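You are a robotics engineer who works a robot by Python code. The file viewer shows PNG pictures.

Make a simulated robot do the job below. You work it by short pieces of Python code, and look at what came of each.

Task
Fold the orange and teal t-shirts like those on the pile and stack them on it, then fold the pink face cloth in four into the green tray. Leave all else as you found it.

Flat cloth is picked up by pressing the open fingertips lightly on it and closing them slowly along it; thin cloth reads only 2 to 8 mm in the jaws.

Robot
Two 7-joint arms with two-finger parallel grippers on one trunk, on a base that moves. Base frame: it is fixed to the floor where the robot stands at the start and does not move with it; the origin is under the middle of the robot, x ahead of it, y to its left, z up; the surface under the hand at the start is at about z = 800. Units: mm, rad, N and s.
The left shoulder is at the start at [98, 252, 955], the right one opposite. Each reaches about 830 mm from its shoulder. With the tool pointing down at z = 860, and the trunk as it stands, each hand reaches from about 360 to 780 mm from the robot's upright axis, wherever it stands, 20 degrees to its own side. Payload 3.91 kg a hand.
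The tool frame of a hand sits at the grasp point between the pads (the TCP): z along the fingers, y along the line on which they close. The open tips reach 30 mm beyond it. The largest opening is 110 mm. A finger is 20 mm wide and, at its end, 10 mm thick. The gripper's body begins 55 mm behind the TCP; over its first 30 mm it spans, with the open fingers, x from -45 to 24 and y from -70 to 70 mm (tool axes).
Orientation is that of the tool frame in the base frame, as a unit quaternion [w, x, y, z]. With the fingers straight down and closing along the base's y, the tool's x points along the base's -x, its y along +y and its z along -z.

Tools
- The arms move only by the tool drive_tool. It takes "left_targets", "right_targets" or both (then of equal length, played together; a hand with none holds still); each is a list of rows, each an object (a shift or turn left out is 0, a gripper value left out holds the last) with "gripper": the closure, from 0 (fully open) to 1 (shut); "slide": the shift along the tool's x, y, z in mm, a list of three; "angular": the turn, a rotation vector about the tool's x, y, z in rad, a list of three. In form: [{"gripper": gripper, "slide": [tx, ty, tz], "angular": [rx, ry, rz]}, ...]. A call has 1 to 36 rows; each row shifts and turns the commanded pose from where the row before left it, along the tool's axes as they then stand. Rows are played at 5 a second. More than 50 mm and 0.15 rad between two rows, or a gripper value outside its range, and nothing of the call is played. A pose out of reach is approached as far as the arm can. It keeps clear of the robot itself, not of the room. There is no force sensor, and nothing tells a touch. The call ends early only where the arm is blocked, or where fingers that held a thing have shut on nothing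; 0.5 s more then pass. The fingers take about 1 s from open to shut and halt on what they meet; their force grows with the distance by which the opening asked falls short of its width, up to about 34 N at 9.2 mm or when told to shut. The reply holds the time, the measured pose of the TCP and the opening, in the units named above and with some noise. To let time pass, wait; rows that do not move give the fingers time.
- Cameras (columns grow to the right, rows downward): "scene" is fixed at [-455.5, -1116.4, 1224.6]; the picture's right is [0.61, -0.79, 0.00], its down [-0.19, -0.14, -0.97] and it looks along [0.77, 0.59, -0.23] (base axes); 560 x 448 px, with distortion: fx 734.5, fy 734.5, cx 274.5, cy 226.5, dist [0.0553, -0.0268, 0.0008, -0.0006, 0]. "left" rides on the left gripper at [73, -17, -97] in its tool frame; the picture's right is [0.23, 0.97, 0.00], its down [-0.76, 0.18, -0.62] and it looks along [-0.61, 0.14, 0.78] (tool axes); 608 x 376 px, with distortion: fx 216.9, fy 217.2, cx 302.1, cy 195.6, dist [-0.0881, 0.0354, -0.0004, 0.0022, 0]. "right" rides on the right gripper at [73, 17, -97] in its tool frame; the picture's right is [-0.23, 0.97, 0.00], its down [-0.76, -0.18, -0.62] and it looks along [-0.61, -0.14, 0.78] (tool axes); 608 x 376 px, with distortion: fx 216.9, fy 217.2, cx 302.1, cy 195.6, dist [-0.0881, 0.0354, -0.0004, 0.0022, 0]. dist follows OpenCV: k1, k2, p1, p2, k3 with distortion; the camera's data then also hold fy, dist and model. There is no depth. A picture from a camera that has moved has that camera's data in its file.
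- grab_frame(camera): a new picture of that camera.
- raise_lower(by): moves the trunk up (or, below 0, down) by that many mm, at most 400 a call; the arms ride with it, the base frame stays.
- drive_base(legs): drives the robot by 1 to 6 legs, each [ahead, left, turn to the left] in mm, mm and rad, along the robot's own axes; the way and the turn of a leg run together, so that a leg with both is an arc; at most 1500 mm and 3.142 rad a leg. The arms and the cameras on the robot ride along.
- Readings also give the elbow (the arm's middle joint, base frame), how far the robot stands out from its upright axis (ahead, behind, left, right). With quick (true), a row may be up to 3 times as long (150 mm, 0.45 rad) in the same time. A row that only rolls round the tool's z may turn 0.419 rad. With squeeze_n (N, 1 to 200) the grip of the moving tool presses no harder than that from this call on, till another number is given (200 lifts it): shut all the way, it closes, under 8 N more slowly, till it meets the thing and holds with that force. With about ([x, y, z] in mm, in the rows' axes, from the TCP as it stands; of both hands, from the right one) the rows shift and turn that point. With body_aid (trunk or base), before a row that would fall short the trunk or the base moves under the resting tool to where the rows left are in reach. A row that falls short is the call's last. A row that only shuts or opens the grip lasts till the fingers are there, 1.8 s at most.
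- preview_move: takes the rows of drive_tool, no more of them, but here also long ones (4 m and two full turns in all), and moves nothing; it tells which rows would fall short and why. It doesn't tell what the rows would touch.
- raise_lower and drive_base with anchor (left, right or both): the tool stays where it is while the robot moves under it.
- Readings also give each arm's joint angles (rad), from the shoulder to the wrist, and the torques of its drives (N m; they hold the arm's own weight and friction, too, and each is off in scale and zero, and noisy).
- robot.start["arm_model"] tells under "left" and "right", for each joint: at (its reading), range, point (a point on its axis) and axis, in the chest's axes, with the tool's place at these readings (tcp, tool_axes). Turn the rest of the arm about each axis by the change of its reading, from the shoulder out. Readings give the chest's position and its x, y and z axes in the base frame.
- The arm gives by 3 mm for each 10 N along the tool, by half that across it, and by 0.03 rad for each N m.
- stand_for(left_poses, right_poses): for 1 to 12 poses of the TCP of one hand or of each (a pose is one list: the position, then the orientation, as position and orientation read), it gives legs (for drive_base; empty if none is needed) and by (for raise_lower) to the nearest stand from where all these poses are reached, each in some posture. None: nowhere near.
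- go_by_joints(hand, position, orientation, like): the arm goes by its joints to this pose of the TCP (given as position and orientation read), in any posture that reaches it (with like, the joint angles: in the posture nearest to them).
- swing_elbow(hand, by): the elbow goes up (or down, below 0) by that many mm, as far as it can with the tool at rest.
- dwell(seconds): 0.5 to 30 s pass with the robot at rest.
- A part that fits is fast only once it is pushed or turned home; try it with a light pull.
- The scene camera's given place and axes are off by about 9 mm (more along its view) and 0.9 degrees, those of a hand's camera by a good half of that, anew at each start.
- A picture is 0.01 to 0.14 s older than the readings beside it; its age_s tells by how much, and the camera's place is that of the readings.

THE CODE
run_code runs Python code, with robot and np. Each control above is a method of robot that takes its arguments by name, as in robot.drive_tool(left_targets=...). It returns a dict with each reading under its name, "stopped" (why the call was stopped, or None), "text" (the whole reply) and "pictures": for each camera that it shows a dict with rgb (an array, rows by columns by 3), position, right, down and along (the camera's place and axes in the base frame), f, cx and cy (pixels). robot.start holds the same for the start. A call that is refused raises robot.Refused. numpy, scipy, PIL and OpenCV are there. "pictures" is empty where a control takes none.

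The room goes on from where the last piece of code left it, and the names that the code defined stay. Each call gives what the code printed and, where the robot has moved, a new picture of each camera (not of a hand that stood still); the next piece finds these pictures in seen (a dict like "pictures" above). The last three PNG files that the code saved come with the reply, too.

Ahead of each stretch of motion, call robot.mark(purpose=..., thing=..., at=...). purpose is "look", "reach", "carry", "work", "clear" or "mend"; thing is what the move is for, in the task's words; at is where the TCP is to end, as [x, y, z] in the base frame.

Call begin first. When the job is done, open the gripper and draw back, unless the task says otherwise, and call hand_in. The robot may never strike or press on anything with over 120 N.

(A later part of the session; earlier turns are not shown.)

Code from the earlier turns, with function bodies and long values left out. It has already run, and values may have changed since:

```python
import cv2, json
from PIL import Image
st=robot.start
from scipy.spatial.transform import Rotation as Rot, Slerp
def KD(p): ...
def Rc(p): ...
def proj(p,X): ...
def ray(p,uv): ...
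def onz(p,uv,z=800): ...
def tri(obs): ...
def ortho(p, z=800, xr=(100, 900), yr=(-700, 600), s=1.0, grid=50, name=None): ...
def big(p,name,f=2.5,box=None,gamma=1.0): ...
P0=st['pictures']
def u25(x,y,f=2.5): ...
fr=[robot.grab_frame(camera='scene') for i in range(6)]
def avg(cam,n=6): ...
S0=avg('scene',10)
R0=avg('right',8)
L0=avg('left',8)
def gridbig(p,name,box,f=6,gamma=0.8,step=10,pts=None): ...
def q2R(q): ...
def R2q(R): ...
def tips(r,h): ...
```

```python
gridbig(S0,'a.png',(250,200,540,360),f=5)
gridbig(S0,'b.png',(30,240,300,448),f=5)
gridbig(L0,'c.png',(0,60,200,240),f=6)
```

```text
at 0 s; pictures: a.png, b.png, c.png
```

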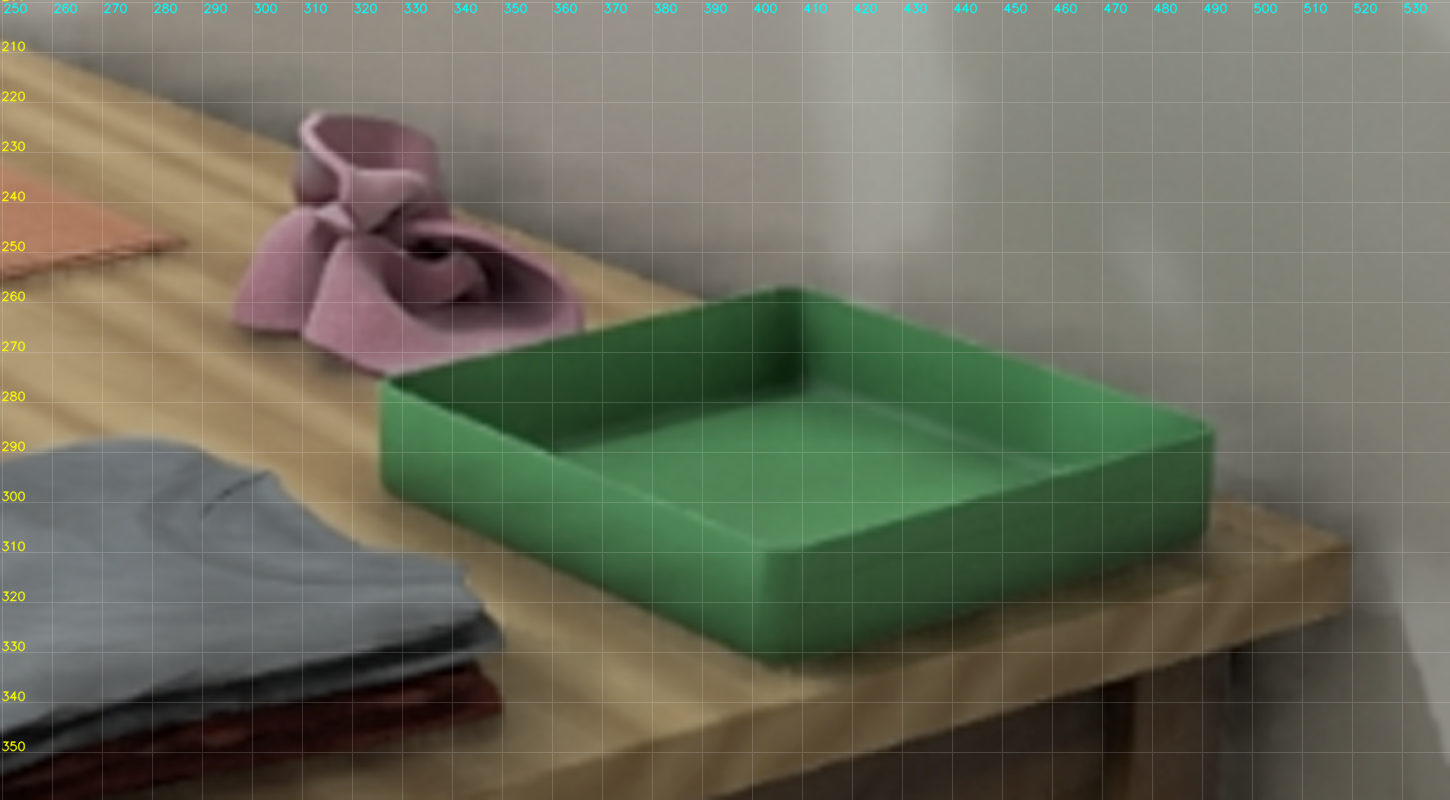

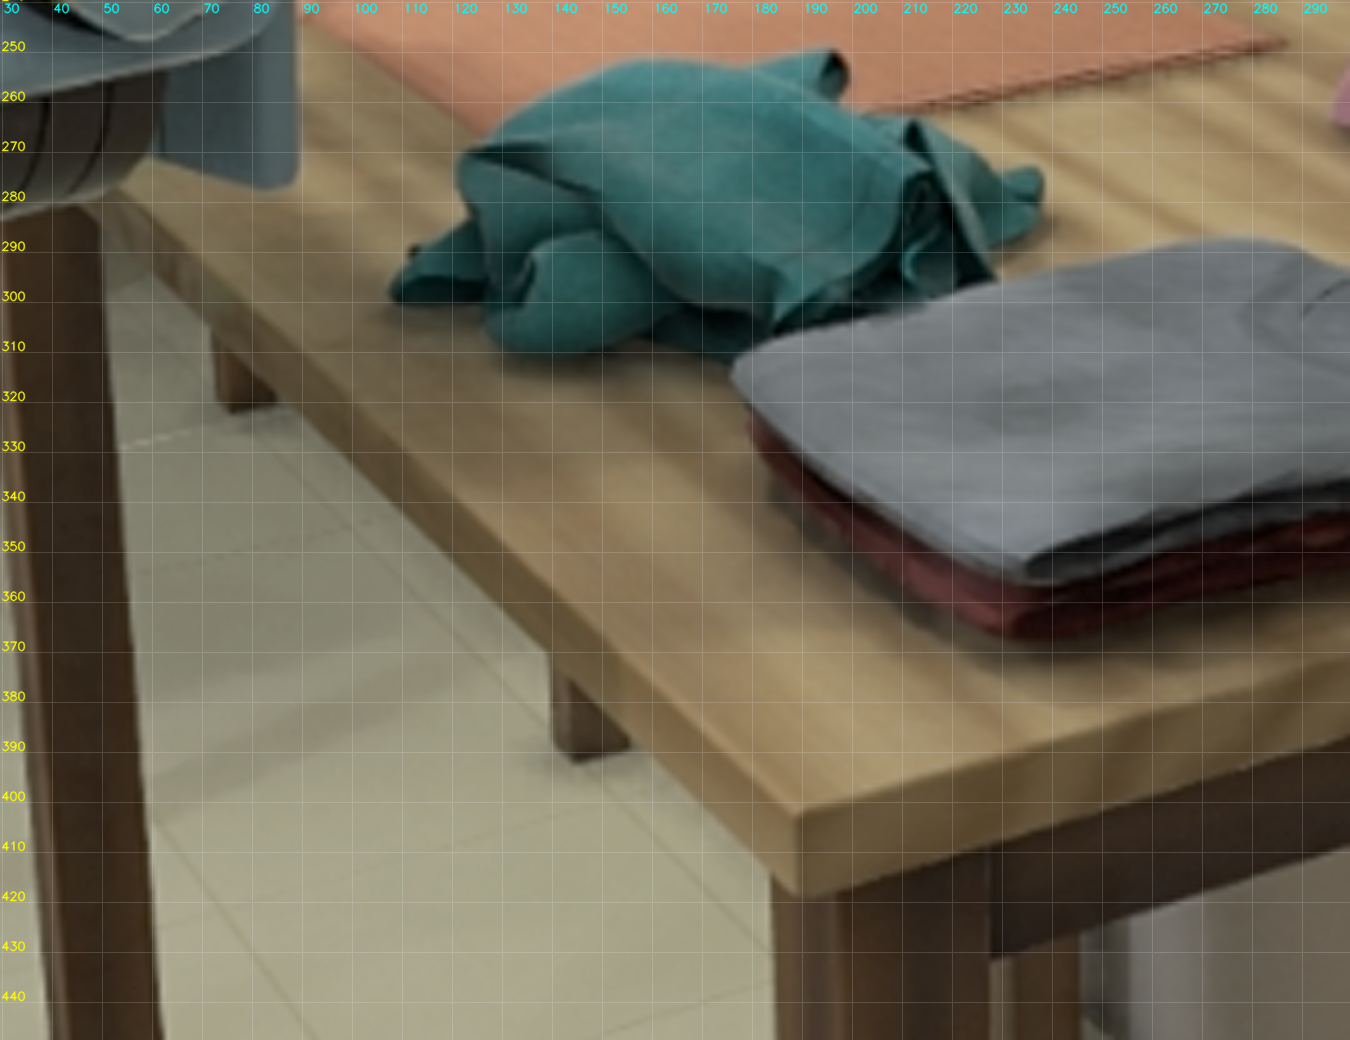

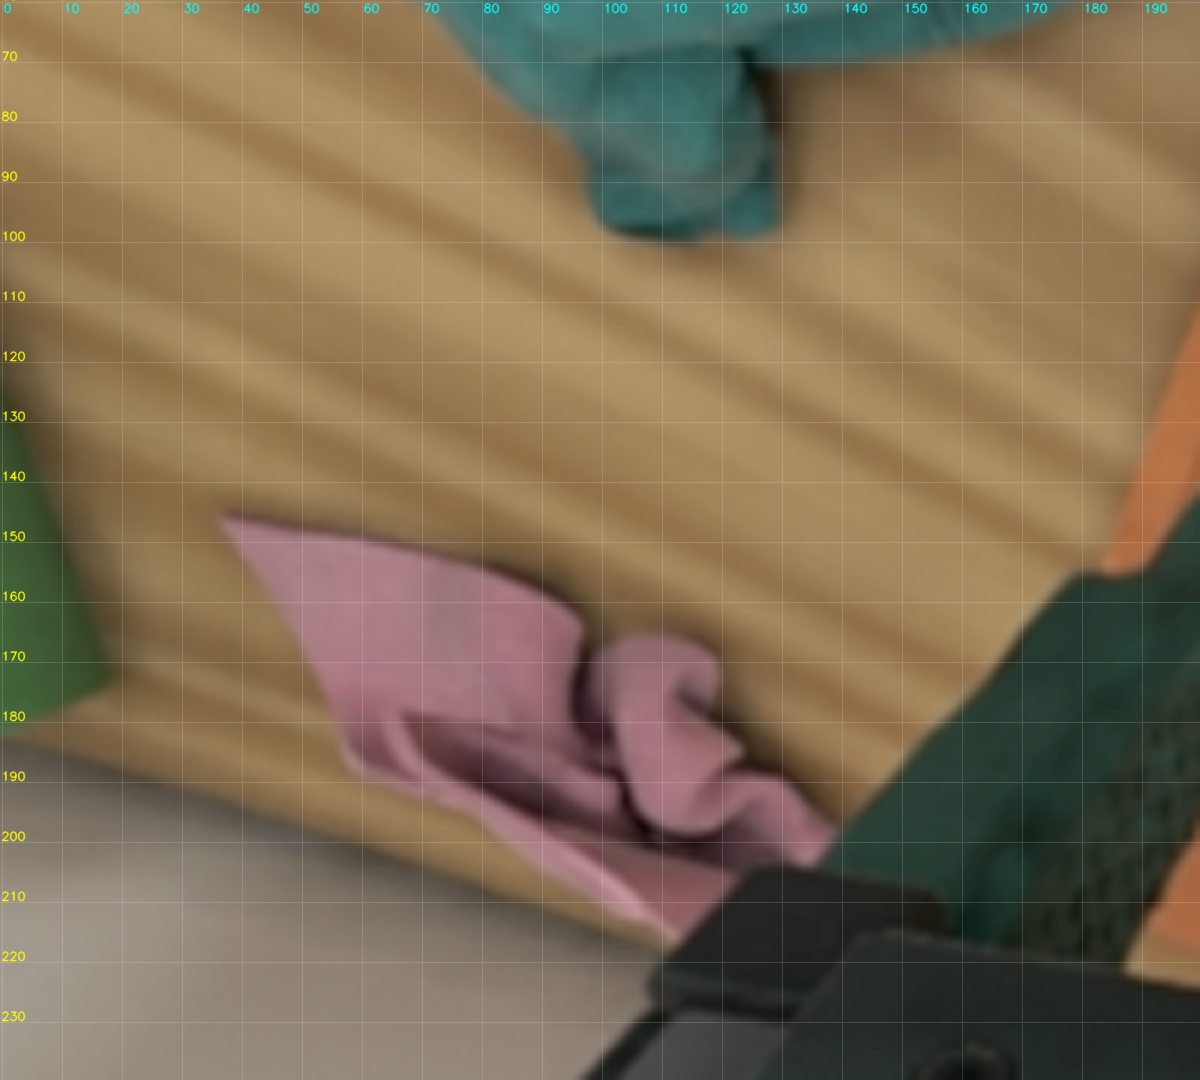

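```python
from scipy.optimize import least_squares
def corr(p,c):
    q=dict(p); R=Rc(p)
    q['position']=np.array(p['position'])+R.T@c[:3]
    R2=Rot.from_rotvec(c[3:6]).as_matrix()@R
    q['right'],q['down'],q['along']=R2
    return q
def tipc(r,h,x,s,d=0):
    R=q2R(r[h+'_orientation']);p=np.array(r[h+'_position']);w=r[h+'_gripper_width']/2
    return p+R@np.array([x,s*(w+d),30])
def res0(x,show=False):
    cs,cl,cr=x[:6],x[6:12],x[12:18]; th,u0,u1,v0,v1,z=x[18:24]; pts=x[24:].reshape(-1,3)
    S,L,Rr=corr(S0,cs),corr(L0,cl),corr(R0,cr)
    U=np.array([np.cos(th),np.sin(th),0]);V=np.array([-np.sin(th),np.cos(th),0])
    T=lambda u,v:u*U+v*V+[0,0,z]
    r=[]
    def o(p,X,uv,s=0.7): r.extend((proj(p,X)-uv)/s)
    def line(p,uv,a,b,s=0.7):
        X=onz(p,uv,z); d=(b-a)/np.linalg.norm(b-a); Xn=a+d*((X-a)@d)
        q=proj(p,Xn); t=proj(p,Xn+d)-q; t/=np.linalg.norm(t); e=np.array(uv)-q
        r.append((e[0]*t[1]-e[1]*t[0])/s)
    o(S,T(u0,v0),(190,402.3));o(S,T(u1,v0),(520,308.5));o(S,T(u1,v1),(234.5,202.5))
    line(S,(54,277.5),T(u0,v0),T(u0,v1));line(S,(90,222),T(u0,v1),T(u1,v1));line(S,(390,259.5),T(u1,v0),T(u1,v1))
    o(S,tipc(st,'left',0,1,4),(65.3,143.3),1.5);o(S,tipc(st,'right',0,1,4),(179.6,186.8),1.5);o(S,tipc(st,'right',0,-1,4),(236.2,195.8),1.5)
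    o(L,T(u0,v1),(469.3,156));line(L,(357,50),T(u0,v0),T(u0,v1))
    for uv in[(412,202),(379,227.5),(352,247.5)]: line(L,uv,T(u0,v1),T(u1,v1))
    for uv in[(0,183),(107,217.5)]: line(L,uv,T(u1,v0),T(u1,v1),1.5)
    line(Rr,(149.5,194),T(u0,v0),T(u1,v0))
    o(L,tipc(st,'left',9,-1),(219.3,138),1);o(L,tipc(st,'left',-9,-1),(219.3,163.5),1);o(L,tipc(st,'left',9,1),(377,171),1);o(L,tipc(st,'left',-9,1),(366.5,191),1)
    o(Rr,tipc(st,'right',9,1),(389,138),1);o(Rr,tipc(st,'right',-9,1),(389,165.5),1);o(Rr,tipc(st,'right',9,-1),(220.3,174.3),1);o(Rr,tipc(st,'right',-9,-1),(231.3,195),1)
    o(L,pts[0],(216.5,68.5));o(Rr,pts[0],(462,93));r.append((pts[0,2]-z-3)/1.5)
    o(L,pts[1],(36,145.5));o(Rr,pts[1],(276.5,230.5))
    o(S,pts[2],(303.5,294),1);o(Rr,pts[2],(230,172),1)
    o(S,pts[3],(342.5,313),1);o(Rr,pts[3],(168.5,166.5),1)
    o(S,pts[4],(287,247.7));o(L,pts[4],(190,215),3);r.append((pts[4,2]-z-3)/1.5)
    line(Rr,(383,243),pts[0],pts[4],2)
    r.extend(cs[:3]/[6,6,9]);r.extend(cs[3:]/0.011)
    for c in(cl,cr): r.extend(c[:3]/4);r.extend(c[3:]/0.008)
    r.append((z-800)/6)
    return np.array(r)
x0=np.r_[np.zeros(18),-0.36,320,900,-560,480,800,435,-119,803,630,-445,810,480,-470,840,440,-560,840,750,-220,803]
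s=least_squares(res0,x0,x_scale=np.r_[[1,1,1,.002,.002,.002]*3,.002,np.ones(20)])
x=s.x;np.set_printoptions(precision=3,suppress=True,linewidth=160)
print(x[:18].reshape(3,6));print(x[18:24]);print(x[24:].reshape(-1,3));print(s.fun.round(1))
CAL={'scene':x[:6],'left':x[6:12],'right':x[12:18]}
TH=x[18];ZT=x[23]
U=np.array([np.cos(TH),np.sin(TH),0]);V=np.array([-np.sin(TH),np.cos(TH),0]);Z=np.array([0,0,1.])
RT=np.array([U,V,Z]).T
def W(p): return np.asarray(p,float)@RT.T
def Tb(p): return np.asarray(p,float)@RT
def tcam(p,k):
    q=corr(p,CAL[k])
    for n in('position','right','down','along'): q[n]=Tb(q[n])
    return q
for k,p in(('scene',S0),('left',L0),('right',R0)): ortho(tcam(p,k),z=ZT+3,xr=(280,960),yr=(-560,560),s=1.25,name=f'o_{k}.png')
```

```text
[[-3.222 -5.543  3.268  0.014 -0.005 -0.004]
 [-0.106 -1.897 -5.15   0.015 -0.012  0.002]
 [ 0.475 -1.603  3.737 -0.006  0.002  0.006]]
[  -0.358  314.088  911.971 -450.807  502.259  798.351]
[[ 431.568 -119.424  802.733]
 [ 630.233 -447.468  810.641]
 [ 465.774 -470.893  830.751]
 [ 433.996 -564.195  829.352]
 [ 761.491 -220.354  798.713]]
[-0.1 -0.3  0.  -0.1  0.8  0.4 -0.4  0.3 -1.  -0.4 -0.1  0.5 -0.3 -0.1  0.   1.6 -0.6  1.4  0.4  0.2 -0.5 -0.2 -0.5  0.3 -0.1  0.3 -0.3 -1.5  0.2  0.6  0.3
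 -0.1  0.3  1.6 -0.1 -0.4  0.  -0.4  0.  -0.5  0.4  0.7 -0.7 -0.8  0.9 -0.1  0.2  0.  -0.3  0.2 -0.2  0.1 -0.2 -0.   0.  -0.   0.  -0.2 -1.1 -4.5 -1.1 -1.8
 -2.4 -0.5 -0.9  0.4  1.3 -0.4 -0.3 -0.  -0.5 -1.3  1.9 -1.6  0.2  0.1 -0.4  0.9 -0.8  0.2  0.7 -0.3]
at 0 s; pictures: o_scene.png, o_left.png, o_right.png
```

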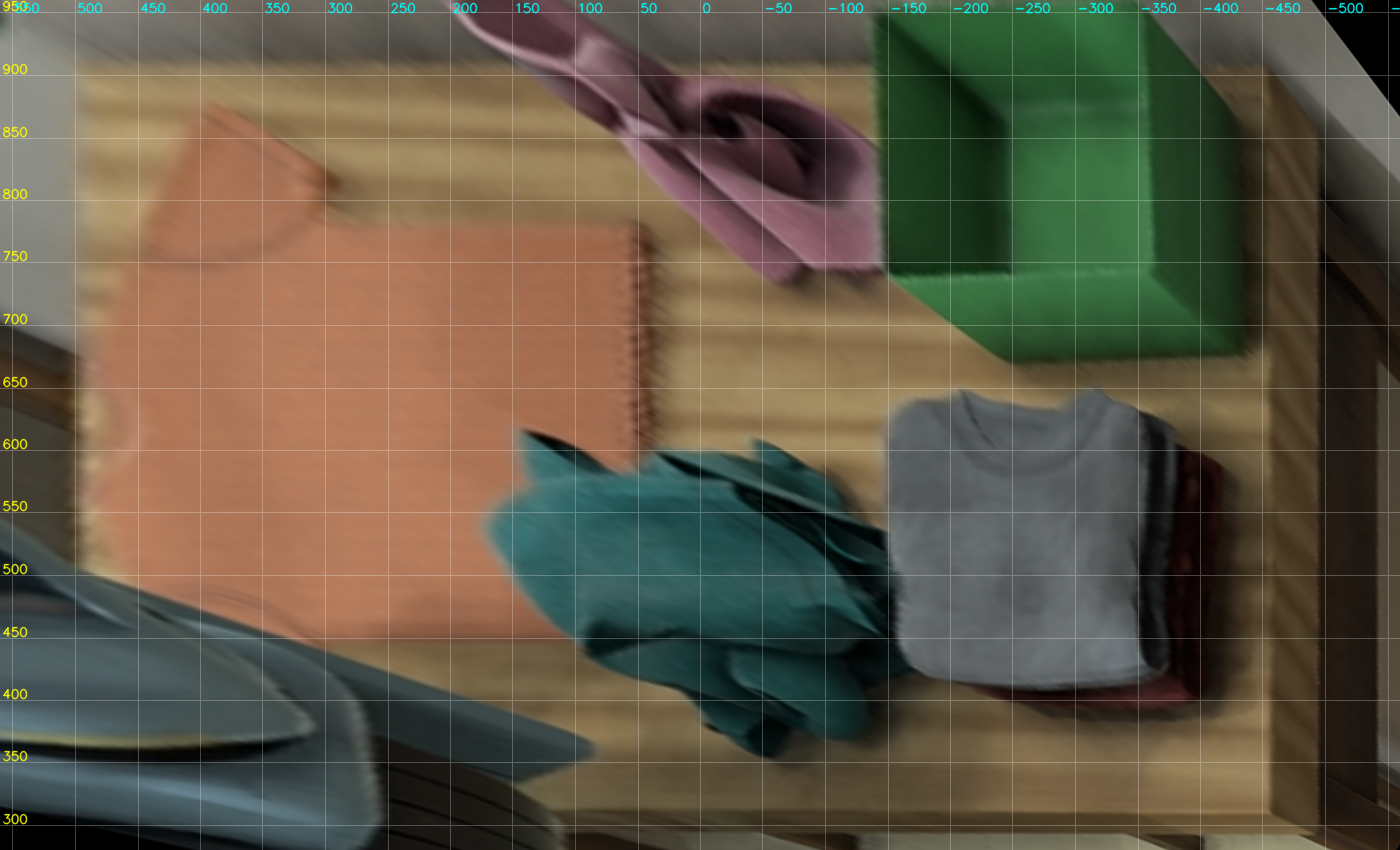

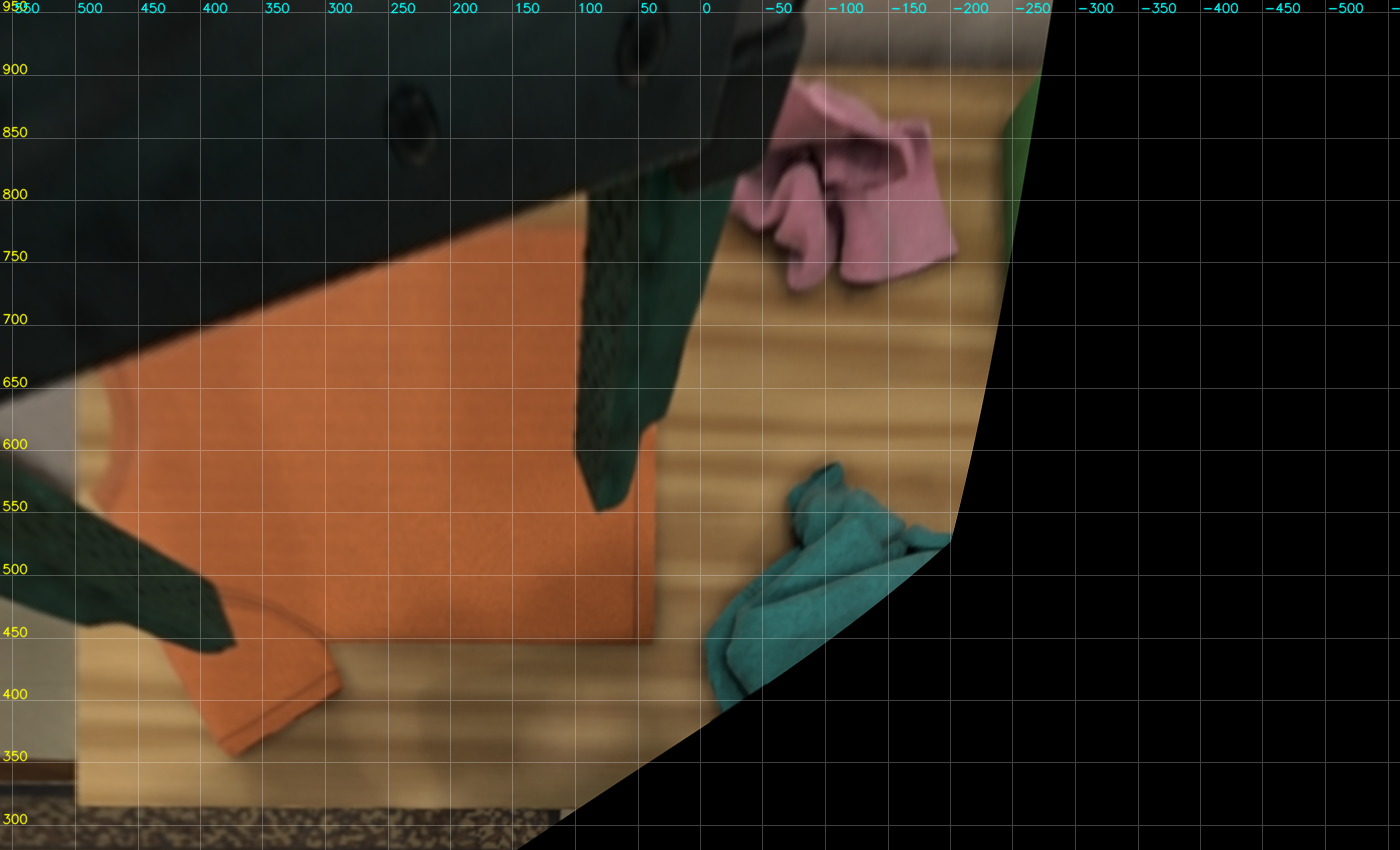

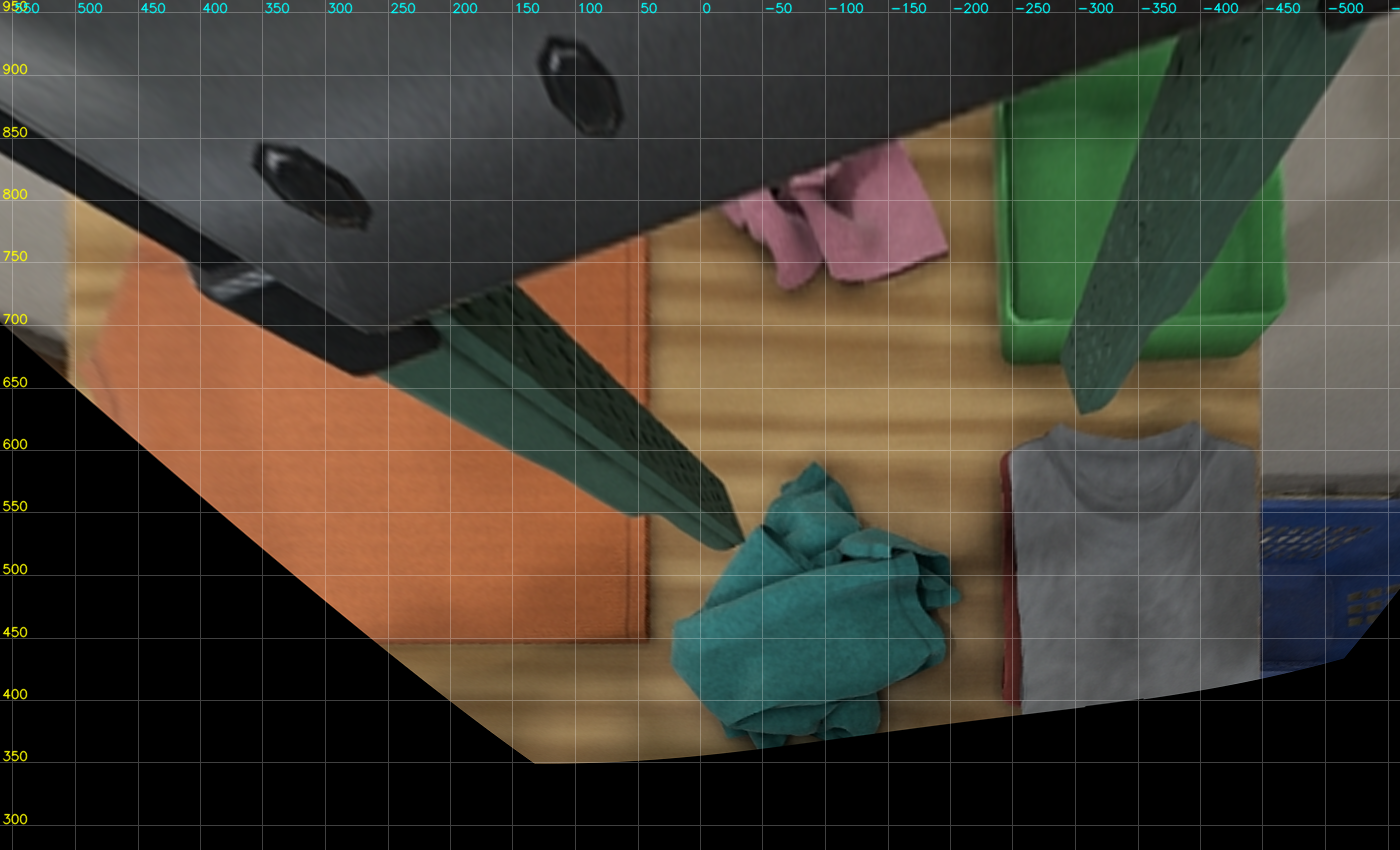

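```python
def RtoolT(yaw,tx=0,ty=0):
    # table frame; yaw=0: tool x=-u, y=+v, z down. tx, ty: tilt about tool x, y (deg)
    R0_=np.array([[-1,0,0],[0,1,0],[0,0,-1.]]).T
    return Rot.from_euler('z',yaw,degrees=True).as_matrix()@R0_@Rot.from_euler('XY',[tx,ty],degrees=True).as_matrix()
def poseW(tip,R):
    p=np.array(tip,float)-30*R[:,2]
    return [float(a) for a in W(p)]+R2q(RT@R)
RL=RtoolT(-90);RR=RtoolT(90)
print(RL,RR)
sets={'near':([(385,360,800),(665,360,810)],[(465,62,800),(585,62,810)]),
'far':([(842,368,800),(560,368,810)],[(761,62,800),(641,62,810)])}
sets['all']=(sets['near'][0]+sets['far'][0],sets['near'][1]+sets['far'][1])
for k,(l,r) in sets.items():
    o=robot.stand_for(left_poses=[poseW(a,RL) for a in l],right_poses=[poseW(a,RR) for a in r]); print(k,o['text'])
Rt=tcam(R0,'right');St=tcam(S0,'scene');Lt=tcam(L0,'left')
print(Rt['position'],St['position'],Lt['position'])
ortho(Rt,z=831,xr=(350,660),yr=(-480,-200),s=2.5,grid=20,name='a.png')
ortho(St,z=831,xr=(350,660),yr=(-480,-200),s=2.5,grid=20,name='b.png')
ortho(Rt,z=0,xr=(300,1300),yr=(-2000,-900),s=0.8,grid=100,name='c.png');
```

```text
[[-0.  1.  0.]
 [ 1.  0.  0.]
 [ 0.  0. -1.]] [[-0. -1.  0.]
 [-1.  0.  0.]
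 [ 0.  0. -1.]]
near legs: [[150.0, -75.0, 0.0]]
by: 100.0
far legs: [[300.0, 0.0, 0.0], [0.0, 0.0, -0.262]]
by: 200.0
all legs: None
by: None
[ 409.474 -190.088 1117.684] [  -35.658 -1199.731  1229.226] [ 331.563  114.987 1162.83 ]
at 0 s; pictures: scene, a.png, b.png, c.png
```

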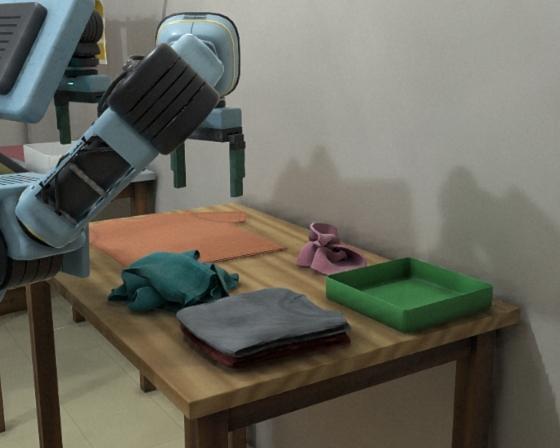

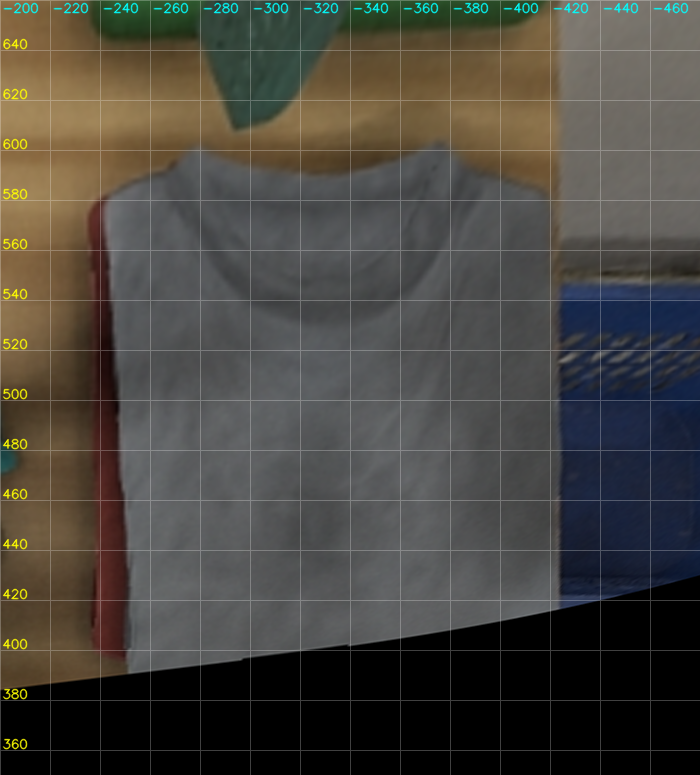

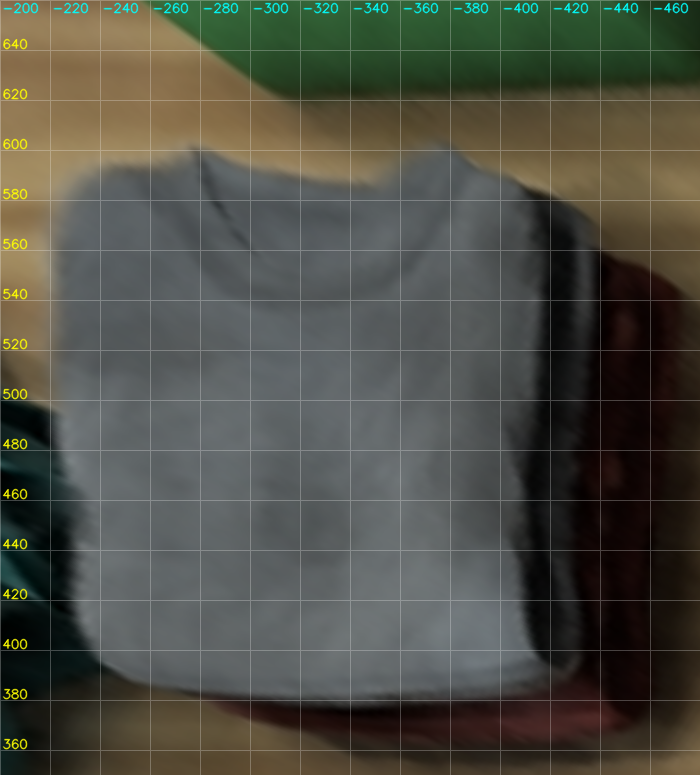

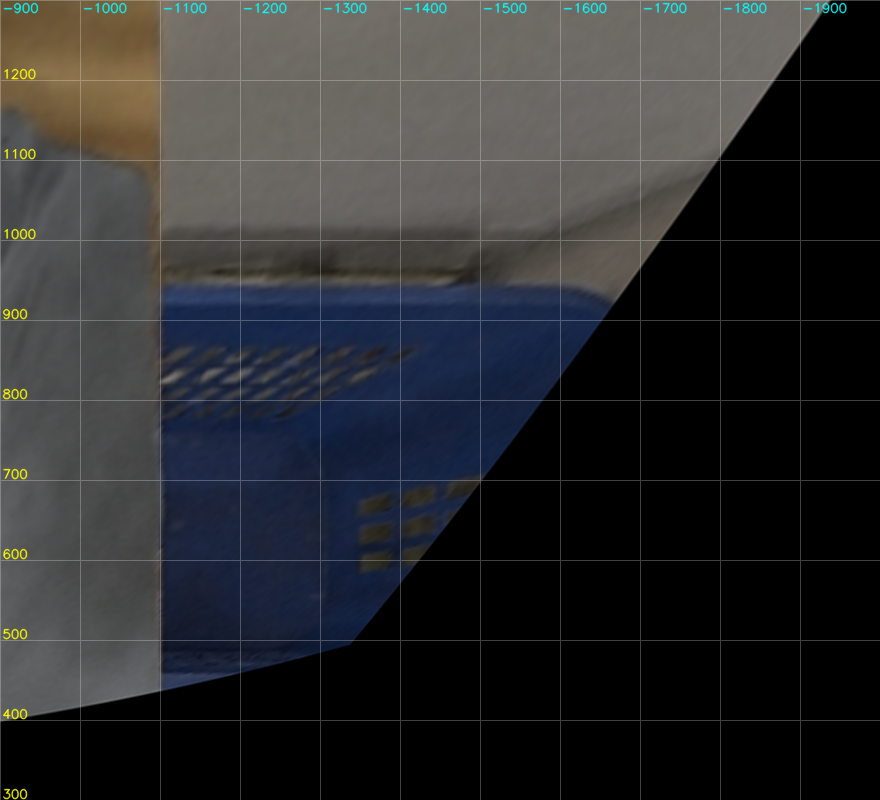

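```python
AM=st['arm_model']
def rodr(a,t):
    a=np.asarray(a)/np.linalg.norm(a);K=np.array([[0,-a[2],a[1]],[a[2],0,-a[0]],[-a[1],a[0],0]])
    return np.eye(3)+np.sin(t)*K+(1-np.cos(t))*K@K
def fk(h,q,full=False):
    m=AM[h];R=np.eye(3);t=np.zeros(3);ax=[];pt=[]
    for i in range(7):
        a=np.array(m['axis'][i]);p=np.array(m['point'][i])
        ax.append(R@a);pt.append(R@p+t)
        Ri=rodr(a,q[i]-m['at'][i]);ti=p-Ri@p
        t=R@ti+t;R=R@Ri
    P=R@np.array(m['tcp'])+t;RR_=R@np.array(m['tool_axes']).T
    return (P,RR_,np.array(ax),np.array(pt)) if full else (P,RR_)
def chest(r): return np.array(r['chest position']),np.array(r['chest axes']).T
cp,cR=chest(st)
for h in('left','right'):
    P,R_,ax,pt=fk(h,st[h+'_joint angles'],True);print(cp+cR@P,(cR@R_).round(2));print((cp+pt@cR.T).round(0));print(np.linalg.norm(np.diff(np.r_[pt,[P]],axis=0),axis=1))
def ik(h,P,R,q0,it=60,marg=0.05):
    rg=np.array(AM[h]['range']);q=np.array(q0,float)
    for i in range(it):
        p,r,ax,pt=fk(h,q,True)
        e=np.r_[(P-p)/300,Rot.from_matrix(R@r.T).as_rotvec()]
        if np.linalg.norm(e)<2e-3: return q,True
        J=np.r_[np.cross(ax,p-pt).T/300,ax.T]
        w=np.ones(7)
        for _ in range(3):
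            Jw=J*w;dq=w*(Jw.T@np.linalg.solve(Jw@Jw.T+1e-3*np.eye(6),e))
            hit=((q<=rg[:,0]+marg+1e-6)&(dq<0))|((q>=rg[:,1]-marg-1e-6)&(dq>0))
            if not hit.any():break
            w[hit]=0
        dq*=min(1,0.4/(np.abs(dq).max()+1e-9));q=np.clip(q+dq,rg[:,0]+marg,rg[:,1]-marg)
    return q,False
for dz in(0,150):
  for h,yaw in(('left',-90),('left',90),('right',90),('right',-90)):
    print(h,yaw,dz)
    for y in (350,250,150,50,-50,-150):
        yy=y if h=='left' else -y
        s_=''
        for x_ in range(250,851,50):
            R_=RtoolT(yaw);P=np.array([x_,yy,830-dz])
            q,ok=ik(h,cR.T@(P-cp),cR.T@R_,st[h+'_joint angles'],it=40)
            s_+=('%5.1f'%q[6]) if ok else '    .'
        print('%4d'%yy,s_)
```

```text
[ 429.415    8.403 1063.794] [[-1.    0.01  0.  ]
 [ 0.01  1.   -0.  ]
 [-0.   -0.   -1.  ]]
[[  98.  182.  955.]
 [  98.  252.  955.]
 [ 180.  272. 1008.]
 [ 373.  291. 1140.]
 [ 407.  206. 1187.]
 [ 429.    9. 1254.]
 [ 429.    9. 1199.]]
[ 70.     99.834 234.911 102.728 208.962  54.942 135.014]
[ 389.439 -337.73  1026.569] [[-1.    0.    0.  ]
 [ 0.    1.    0.01]
 [-0.    0.01 -1.  ]]
[[  98. -182.  955.]
 [  98. -252.  955.]
 [ 101. -332. 1014.]
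 [ 136. -509. 1165.]
 [ 225. -467. 1196.]
 [ 388. -339. 1217.]
 [ 389. -339. 1162.]]
[ 70.     99.868 234.85  102.72  208.913  55.023 134.955]
left -90 0
 350     .    .    .    .    .    .    .    .    .    .    .    .    .
 250     .    .    .    .    .    .    .    .    .    .    .    .    .
 150     .    .    .    .    .    .    .    .    .    .    .    .    .
  50     . -2.6 -2.8    .    .    .    .    .    .    .    .    .    .
 -50  -2.4 -2.6 -2.8 -2.9    .    .    .    .    .    .    .    .    .
-150  -2.5 -2.7 -2.8    .    .    .    .    .    .    .    .    .    .
left 90 0
 350     .    . -0.6 -0.7 -0.7 -0.8 -0.9 -1.0 -1.1 -1.3    .    .    .
 250     .    .    . -0.3 -0.4 -0.6 -0.7 -0.8 -0.9 -1.1    .    .    .
 150     .    .  0.0 -0.1 -0.2 -0.4 -0.5 -0.6 -0.8 -1.0    .    .    .
  50     .  0.3  0.2  0.0 -0.1 -0.2 -0.4 -0.5 -0.7 -1.0    .    .    .
 -50   0.5  0.3  0.2  0.1 -0.1 -0.2 -0.4 -0.5 -0.8    .    .    .    .
-150   0.4  0.3  0.2  0.0 -0.1 -0.3 -0.4    .    .    .    .    .    .
right 90 0
-350     .    . -0.6 -0.7 -0.8 -0.9 -1.0 -1.1 -1.2    .    .    .    .
-250     .    .    . -0.4 -0.5 -0.7 -0.8 -0.9    .    .    .    .    .
-150     .    . -0.1 -0.2 -0.3 -0.4    .    .    .    .    .    .    .
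 -50     .    .    .    .    .    .    .    .    .    .    .    .    .
  50     .    .    .    .    .    .    .    .    .    .    .    .    .
 150     .    .    .    .    .    .    .    .    .    .    .    .    .
right -90 0
-350     .    .  2.3  2.2  2.1  2.0  2.0  1.9  1.9    .    .    .    .
-250     .    .    .  2.5  2.4  2.4  2.3  2.3    .    .    .    .    .
-150     .    .    .    .  2.9  2.8    .    .    .    .    .    .    .
 -50     .    .    .    .    .    .    .    .    .    .    .    .    .
  50     .    .    .    .    .    .    .    .    .    .    .    .    .
 150     .    .    .    .    .    .    .    .    .    .    .    .    .
left -90 150
 350     .    .    .    .    .    .    .    .    .    .    .    .    .
 250     .    .    .    .    .    .    .    .    .    .    .    .    .
 150     .    . -3.0    .    .    .    .    .    .    .    .    .    .
  50     . -2.7 -2.8    .    .    .    .    .    .    .    .    .    .
 -50  -2.4 -2.6 -2.8 -2.9    .    .    .    .    .    .    .    .    .
-150  -2.5 -2.7 -2.8    .    .    .    .    .    .    .    .    .    .
left 90 150
 350     .    . -0.6 -0.6 -0.7 -0.8 -0.9 -1.0 -1.1 -1.3    .    .    .
 250     .    .    . -0.3 -0.4 -0.5 -0.6 -0.8 -0.9 -1.1    .    .    .
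 150     .    .  0.2  0.0 -0.1 -0.3 -0.4 -0.6 -0.8 -1.0    .    .    .
  50     .  0.6  0.4  0.2  0.0 -0.2 -0.3 -0.5 -0.7 -1.1    .    .    .
 -50   0.8  0.6  0.4  0.2  0.0 -0.1 -0.3 -0.5 -0.8    .    .    .    .
-150   0.6  0.5  0.3  0.1 -0.0 -0.2 -0.4    .    .    .    .    .    .
right 90 150
-350     .    . -0.5 -0.6 -0.7 -0.8 -0.9 -1.1 -1.2    .    .    .    .
-250     .    .    . -0.2 -0.4 -0.5 -0.7 -0.8    .    .    .    .    .
-150     .    .  0.2  0.0 -0.1 -0.3    .    .    .    .    .    .    .
 -50     .    .    .    .    .    .    .    .    .    .    .    .    .
  50     .    .    .    .    .    .    .    .    .    .    .    .    .
 150     .    .    .    .    .    .    .    .    .    .    .    .    .
right -90 150
-350     .    .  2.7  2.6  2.4  2.2  2.1  2.0  1.9    .    .    .    .
-250     .    .    .  2.9  2.8  2.6  2.5  2.4    .    .    .    .    .
-150     .    .    .    .    .  2.8    .    .    .    .    .    .    .
 -50     .    .    .    .    .    .    .    .    .    .    .    .    .
  50     .    .    .    .    .    .    .    .    .    .    .    .    .
 150     .    .    .    .    .    .    .    .    .    .    .    .    .
at 0 s; pictures: none, as the robot has not moved
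```

```python
for h in('left','right'):
    P,R_,ax,pt=fk(h,np.zeros(7),True);print(h,P,R_.round(2));print(np.c_[ax,pt].round(2))
```

```text
left [  20.232  252.022 -829.978] [[-1.  0.  0.]
 [ 0.  1.  0.]
 [-0.  0. -1.]]
[[   0.     -1.      0.     20.    182.      0.  ]
 [   1.      0.      0.     20.    252.      0.  ]
 [  -0.     -0.      1.     20.    252.06  -99.83]
 [   0.     -1.      0.     50.06  252.07 -332.81]
 [  -0.     -0.      1.     20.05  252.04 -431.06]
 [  -0.     -1.     -0.     20.13  252.09 -640.02]
 [  -0.     -0.      1.     20.21  252.06 -694.96]]
right [  20.081 -252.003 -829.918] [[-1.  0. -0.]
 [ 0.  1. -0.]
 [ 0.  0. -1.]]
[[   0.     -1.      0.     20.   -182.      0.  ]
 [  -1.      0.      0.     20.   -252.      0.  ]
 [  -0.     -0.     -1.     19.99 -252.02  -99.87]
 [  -0.     -1.      0.     50.02 -252.03 -332.79]
 [  -0.     -0.     -1.     20.01 -251.99 -431.03]
 [  -0.     -1.      0.     20.02 -251.91 -639.94]
 [  -0.     -0.     -1.     20.04 -251.91 -694.96]]
at 0 s; pictures: none, as the robot has not moved
```

```python
import warnings;warnings.filterwarnings('ignore')
RG=np.array(AM['left']['range']);RT0=np.diag([-1.,1,-1])
def aik(h,P,R,n=72):
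    s=1 if h=='left' else -1
    S=np.array([20,252*s,0.]);w=P-190*R[:,2]-S;d=np.linalg.norm(w)
    a=np.hypot(332.8,30);b=np.hypot(307.2,30);al=np.arctan2(30,332.8)+np.arctan2(30,307.2)
    c=(d*d-a*a-b*b)/(2*a*b)
    if abs(c)>1: return np.zeros((0,7)),np.zeros(0),np.zeros((0,3))
    q4=np.arccos(c)+al
    R4=rodr([0,-1,0],q4);E0=np.array([30,0,-332.8]);w0=E0+R4@np.array([-30,0,-307.2])
    if abs(np.linalg.norm(w0)-d)>1:
        q4=np.arccos(c)-al;R4=rodr([0,-1,0],q4);w0=E0+R4@np.array([-30,0,-307.2])
    Ra=Rot.align_vectors([w/d],[w0/np.linalg.norm(w0)])[0]
    Rs=Rot.from_rotvec(np.linspace(0,2*np.pi,n,endpoint=False)[:,None]*w/d)*Ra
    e=Rs.as_euler('YXZ');Rw=(Rs*Rot.from_matrix(R4)).inv()*Rot.from_matrix(R@RT0.T);f=Rw.as_euler('ZYZ')
    out=[];wr=lambda t:(t+np.pi)%(2*np.pi)-np.pi
    El=Rs.apply(E0)+S
    for e_ in(e,np.c_[e[:,0]+np.pi,np.pi-e[:,1],e[:,2]+np.pi]):
        for f_ in(f,np.c_[f[:,0]+np.pi,-f[:,1],f[:,2]+np.pi]):
            out.append(wr(np.c_[-e_[:,0],s*e_[:,1],s*e_[:,2],np.full(n,q4),s*f_[:,0],-f_[:,1],s*f_[:,2]]))
    Q=np.concatenate(out);m=np.minimum(Q-RG[:,0],RG[:,1]-Q).min(1)
    return Q,m,np.tile(El,(4,1))
for h in('left','right'):
    P,R_=fk(h,st[h+'_joint angles']);Q,m,E=aik(h,P,R_,360);i=np.abs(Q-st[h+'_joint angles']).sum(1).argmin();print(Q[i],st[h+'_joint angles'])
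for dz in(0,100,200):
  for h,yaw in(('left',-90),('left',90),('right',90),('right',-90)):
    print(h,yaw,dz)
    for y in (350,250,150,50,-50):
        yy=y if h=='left' else -y
        s_=''
        for x_ in range(200,801,50):
            R_=RtoolT(yaw);P=np.array([x_,yy,830-dz])
            Q,m,E=aik(h,cR.T@(P-cp),cR.T@R_)
            k=(Q[:,5]*(1 if h=='left' else -1)>0)
            s_+=('%5.2f'%m[k].max()) if len(m) and m[k].max()>0 else '    .'
        s_+='  |'
        for x_ in range(200,801,50):
            R_=RtoolT(yaw);P=np.array([x_,yy,830-dz])
            Q,m,E=aik(h,cR.T@(P-cp),cR.T@R_)
            k=(Q[:,5]*(1 if h=='left' else -1)<0)
            s_+=('%5.2f'%m[k].max()) if len(m) and m[k].max()>0 else '    .'
        print('%4d'%yy,s_)
```

```text
.    .  |    . 0.02 0.13 0.26 0.41 0.47 0.46 0.47 0.47 0.47 0.28    .    .
 -50  0.24 0.31 0.37 0.23 0.07 0.06 0.16 0.28 0.35 0.16    .    .    .  | 0.24 0.31 0.41 0.47 0.48 0.48 0.47 0.43 0.35 0.16    .    .    .
left 90 0
 350     .    .    . 0.08 0.24 0.41 0.50 0.42 0.41 0.45 0.46    .    .  |    .    .    . 0.08 0.24 0.41 0.50 0.42 0.41 0.45 0.46    .    .
 250     .    .    . 0.02 0.19 0.36 0.42 0.42 0.45 0.44 0.47    .    .  |    .    .    . 0.02 0.19 0.34 0.40 0.42 0.45 0.44 0.47    .    .
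 150     .    .    . 0.08 0.24 0.42 0.45 0.47 0.45 0.47 0.48    .    .  |    .    .    . 0.04 0.03 0.13 0.24 0.35 0.45 0.47 0.48    .    .
  50     . 0.02 0.13 0.26 0.41 0.47 0.46 0.47 0.47 0.47 0.28    .    .  |    . 0.02 0.13 0.19 0.03 0.06 0.17 0.29 0.40 0.47 0.28    .    .
 -50  0.24 0.31 0.41 0.47 0.48 0.48 0.47 0.43 0.35 0.16    .    .    .  | 0.24 0.31 0.37 0.23 0.07 0.06 0.16 0.28 0.35 0.16    .    .    .
right 90 0
-350     .    .    . 0.08 0.24 0.41 0.50 0.42 0.41 0.45 0.46    .    .  |    .    .    . 0.08 0.24 0.41 0.50 0.42 0.41 0.45 0.46    .    .
-250     .    .    . 0.02 0.19 0.36 0.42 0.41 0.45 0.44 0.47    .    .  |    .    .    . 0.02 0.19 0.34 0.40 0.41 0.45 0.44 0.47    .    .
-150     .    .    . 0.08 0.24 0.42 0.45 0.47 0.45 0.47 0.48    .    .  |    .    .    . 0.04 0.03 0.13 0.24 0.35 0.45 0.47 0.48    .    .
 -50     . 0.02 0.13 0.26 0.41 0.47 0.46 0.47 0.47 0.47 0.28    .    .  |    . 0.02 0.13 0.19 0.03 0.06 0.17 0.29 0.40 0.47 0.28    .    .
  50  0.24 0.31 0.41 0.47 0.48 0.48 0.47 0.43 0.35 0.16    .    .    .  | 0.24 0.31 0.37 0.23 0.07 0.06 0.16 0.28 0.35 0.16    .    .    .
right -90 0
-350     .    .    . 0.08 0.24 0.41 0.50 0.42 0.41 0.45 0.46    .    .  |    .    .    . 0.08 0.24 0.41 0.50 0.42 0.41 0.45 0.46    .    .
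-250     .    .    . 0.02 0.19 0.34 0.40 0.41 0.45 0.44 0.47    .    .  |    .    .    . 0.02 0.19 0.36 0.42 0.41 0.45 0.44 0.47    .    .
-150     .    .    . 0.04 0.03 0.13 0.24 0.35 0.45 0.47 0.48    .    .  |    .    .    . 0.08 0.24 0.42 0.45 0.47 0.45 0.47 0.48    .    .
 -50     . 0.02 0.13 0.19 0.03 0.06 0.17 0.29 0.40 0.47 0.28    .    .  |    . 0.02 0.13 0.26 0.41 0.47 0.46 0.47 0.47 0.47 0.28    .    .
  50  0.24 0.31 0.37 0.23 0.07 0.06 0.16 0.28 0.35 0.16    .    .    .  | 0.24 0.31 0.41 0.47 0.48 0.48 0.47 0.43 0.35 0.16    .    .    .
left -90 100
 350     .    .    . 0.06 0.22 0.40 0.57 0.57 0.61 0.60 0.61    .    .  |    .    .    . 0.06 0.22 0.40 0.57 0.57 0.61 0.60 0.61    .    .
 250     .    .    .    . 0.17 0.30 0.39 0.50 0.61 0.62 0.62    .    .  |    .    .    .    . 0.17 0.35 0.54 0.62 0.61 0.62 0.62    .    .
 150     .    .    . 0.02    . 0.10 0.22 0.35 0.49 0.62 0.60    .    .  |    .    .    . 0.06 0.23 0.40 0.59 0.60 0.61 0.62 0.60    .    .
  50     .    . 0.11 0.19 0.01 0.07 0.19 0.29 0.43 0.53 0.31    .    .  |    .    . 0.11 0.24 0.39 0.56 0.62 0.63 0.62 0.53 0.31    .    .
 -50  0.23 0.30 0.39 0.23 0.06 0.11 0.21 0.28 0.35 0.18    .    .    .  | 0.23 0.30 0.39 0.48 0.50 0.50 0.48 0.44 0.35 0.18    .    .    .
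left 90 100
 350     .    .    . 0.06 0.22 0.40 0.57 0.57 0.61 0.60 0.61    .    .  |    .    .    . 0.06 0.22 0.40 0.57 0.57 0.61 0.60 0.61    .    .
 250     .    .    .    . 0.17 0.35 0.54 0.62 0.61 0.62 0.62    .    .  |    .    .    .    . 0.17 0.30 0.39 0.50 0.61 0.62 0.62    .    .
 150     .    .    . 0.06 0.23 0.40 0.59 0.60 0.61 0.62 0.60    .    .  |    .    .    . 0.02    . 0.10 0.22 0.35 0.49 0.62 0.60    .    .
  50     .    . 0.11 0.24 0.39 0.56 0.62 0.63 0.62 0.53 0.31    .    .  |    .    . 0.11 0.19 0.01 0.07 0.19 0.29 0.43 0.53 0.31    .    .
 -50  0.23 0.30 0.39 0.48 0.50 0.50 0.48 0.44 0.35 0.18    .    .    .  | 0.23 0.30 0.39 0.23 0.06 0.11 0.21 0.28 0.35 0.18    .    .    .
right 90 100
-350     .    .    . 0.06 0.22 0.40 0.57 0.57 0.61 0.60 0.61    .    .  |    .    .    . 0.06 0.22 0.40 0.57 0.57 0.61 0.60 0.61    .    .
-250     .    .    .    . 0.17 0.35 0.54 0.62 0.61 0.62 0.62    .    .  |    .    .    .    . 0.17 0.30 0.39 0.50 0.61 0.62 0.62    .    .
-150     .    .    . 0.06 0.23 0.40 0.59 0.60 0.61 0.62 0.60    .    .  |    .    .    . 0.02    . 0.10 0.22 0.35 0.49 0.62 0.60    .    .
 -50     .    . 0.11 0.24 0.39 0.56 0.62 0.63 0.62 0.53 0.31    .    .  |    .    . 0.11 0.19 0.01 0.07 0.19 0.29 0.43 0.53 0.31    .    .
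  50  0.23 0.30 0.39 0.48 0.50 0.50 0.48 0.44 0.35 0.18    .    .    .  | 0.23 0.30 0.39 0.23 0.06 0.11 0.21 0.28 0.35 0.18    .    .    .
right -90 100
-350     .    .    . 0.06 0.22 0.40 0.57 0.57 0.61 0.60 0.61    .    .  |    .    .    . 0.06 0.22 0.40 0.57 0.57 0.61 0.60 0.61    .    .
-250     .    .    .    . 0.17 0.30 0.39 0.50 0.61 0.62 0.62    .    .  |    .    .    .    . 0.17 0.35 0.54 0.62 0.61 0.62 0.62    .    .
-150     .    .    . 0.02    . 0.10 0.22 0.35 0.49 0.62 0.60    .    .  |    .    .    . 0.06 0.23 0.40 0.59 0.60 0.61 0.62 0.60    .    .
 -50     .    . 0.11 0.19 0.01 0.07 0.19 0.29 0.43 0.53 0.31    .    .  |    .    . 0.11 0.24 0.39 0.56 0.62 0.63 0.62 0.53 0.31    .    .
  50  0.23 0.30 0.39 0.23 0.06 0.11 0.21 0.28 0.35 0.18    .    .    .  | 0.23 0.30 0.39 0.48 0.50 0.50 0.48 0.44 0.35 0.18    .    .    .
left -90 200
 350     .    . 0.02 0.16 0.32 0.48 0.66 0.74 0.75 0.74 0.63    .    .  |    .    . 0.02 0.16 0.32 0.48 0.67 0.76 0.75 0.74 0.63    .    .
 250     .    .    . 0.10 0.26 0.38 0.46 0.54 0.65 0.73 0.72    .    .  |    .    .    . 0.10 0.26 0.44 0.62 0.75 0.74 0.73 0.72    .    .
 150     .    . 0.03 0.16 0.13 0.21 0.31 0.40 0.50 0.66 0.55    .    .  |    .    . 0.03 0.16 0.32 0.49 0.67 0.73 0.73 0.71 0.55    .    .
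  50  0.02 0.10 0.21 0.30 0.09 0.12 0.21 0.31 0.45 0.49    .    .    .  | 0.02 0.10 0.21 0.33 0.48 0.64 0.70 0.69 0.61 0.49    .    .    .
 -50  0.31 0.38 0.39 0.28 0.08 0.10 0.19 0.31 0.31    .    .    .    .  | 0.31 0.38 0.44 0.49 0.50 0.50 0.47 0.41 0.31    .    .    .    .
left 90 200
 350     .    . 0.02 0.16 0.32 0.48 0.67 0.76 0.75 0.74 0.63    .    .  |    .    . 0.02 0.16 0.32 0.48 0.66 0.74 0.75 0.74 0.63    .    .
 250     .    .    . 0.10 0.26 0.44 0.62 0.75 0.74 0.73 0.72    .    .  |    .    .    . 0.10 0.26 0.38 0.46 0.54 0.65 0.73 0.72    .    .
 150     .    . 0.03 0.16 0.32 0.49 0.67 0.73 0.73 0.71 0.55    .    .  |    .    . 0.03 0.16 0.13 0.21 0.31 0.40 0.50 0.66 0.55    .    .
  50  0.02 0.10 0.21 0.33 0.48 0.64 0.70 0.69 0.61 0.49    .    .    .  | 0.02 0.10 0.21 0.30 0.09 0.12 0.21 0.31 0.45 0.49    .    .    .
 -50  0.31 0.38 0.44 0.49 0.50 0.50 0.47 0.41 0.31    .    .    .    .  | 0.31 0.38 0.39 0.28 0.08 0.10 0.19 0.31 0.31    .    .    .    .
right 90 200
-350     .    . 0.02 0.16 0.32 0.48 0.67 0.76 0.75 0.74 0.63    .    .  |    .    . 0.02 0.16 0.32 0.48 0.66 0.74 0.75 0.74 0.63    .    .
-250     .    .    . 0.10 0.26 0.44 0.62 0.75 0.74 0.73 0.72    .    .  |    .    .    . 0.10 0.26 0.38 0.46 0.54 0.65 0.73 0.72    .    .
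-150     .    . 0.03 0.17 0.32 0.49 0.67 0.73 0.73 0.71 0.55    .    .  |    .    . 0.03 0.17 0.13 0.21 0.31 0.40 0.50 0.66 0.55    .    .
 -50  0.03 0.11 0.21 0.33 0.48 0.64 0.70 0.69 0.61 0.49    .    .    .  | 0.03 0.11 0.21 0.30 0.09 0.12 0.21 0.31 0.45 0.49    .    .    .
  50  0.31 0.38 0.44 0.48 0.50 0.50 0.47 0.41 0.31    .    .    .    .  | 0.31 0.38 0.39 0.28 0.08 0.10 0.19 0.31 0.31    .    .    .    .
right -90 200
-350     .    . 0.02 0.16 0.32 0.48 0.66 0.74 0.75 0.74 0.63    .    .  |    .    . 0.02 0.16 0.32 0.48 0.67 0.76 0.75 0.74 0.63    .    .
-250     .    .    . 0.10 0.26 0.38 0.46 0.54 0.65 0.73 0.72    .    .  |    .    .    . 0.10 0.26 0.44 0.62 0.75 0.74 0.73 0.72    .    .
-150     .    . 0.03 0.17 0.13 0.21 0.31 0.40 0.50 0.66 0.55    .    .  |    .    . 0.03 0.17 0.32 0.49 0.67 0.73 0.73 0.71 0.55    .    .
 -50  0.03 0.11 0.21 0.30 0.09 0.12 0.21 0.31 0.45 0.49    .    .    .  | 0.03 0.11 0.21 0.33 0.48 0.64 0.70 0.69 0.61 0.49    .    .    .
  50  0.31 0.38 0.39 0.28 0.08 0.10 0.19 0.31 0.31    .    .    .    .  | 0.31 0.38 0.44 0.48 0.50 0.50 0.47 0.41 0.31    .    .    .    .
at 0 s; pictures: none, as the robot has not moved
```

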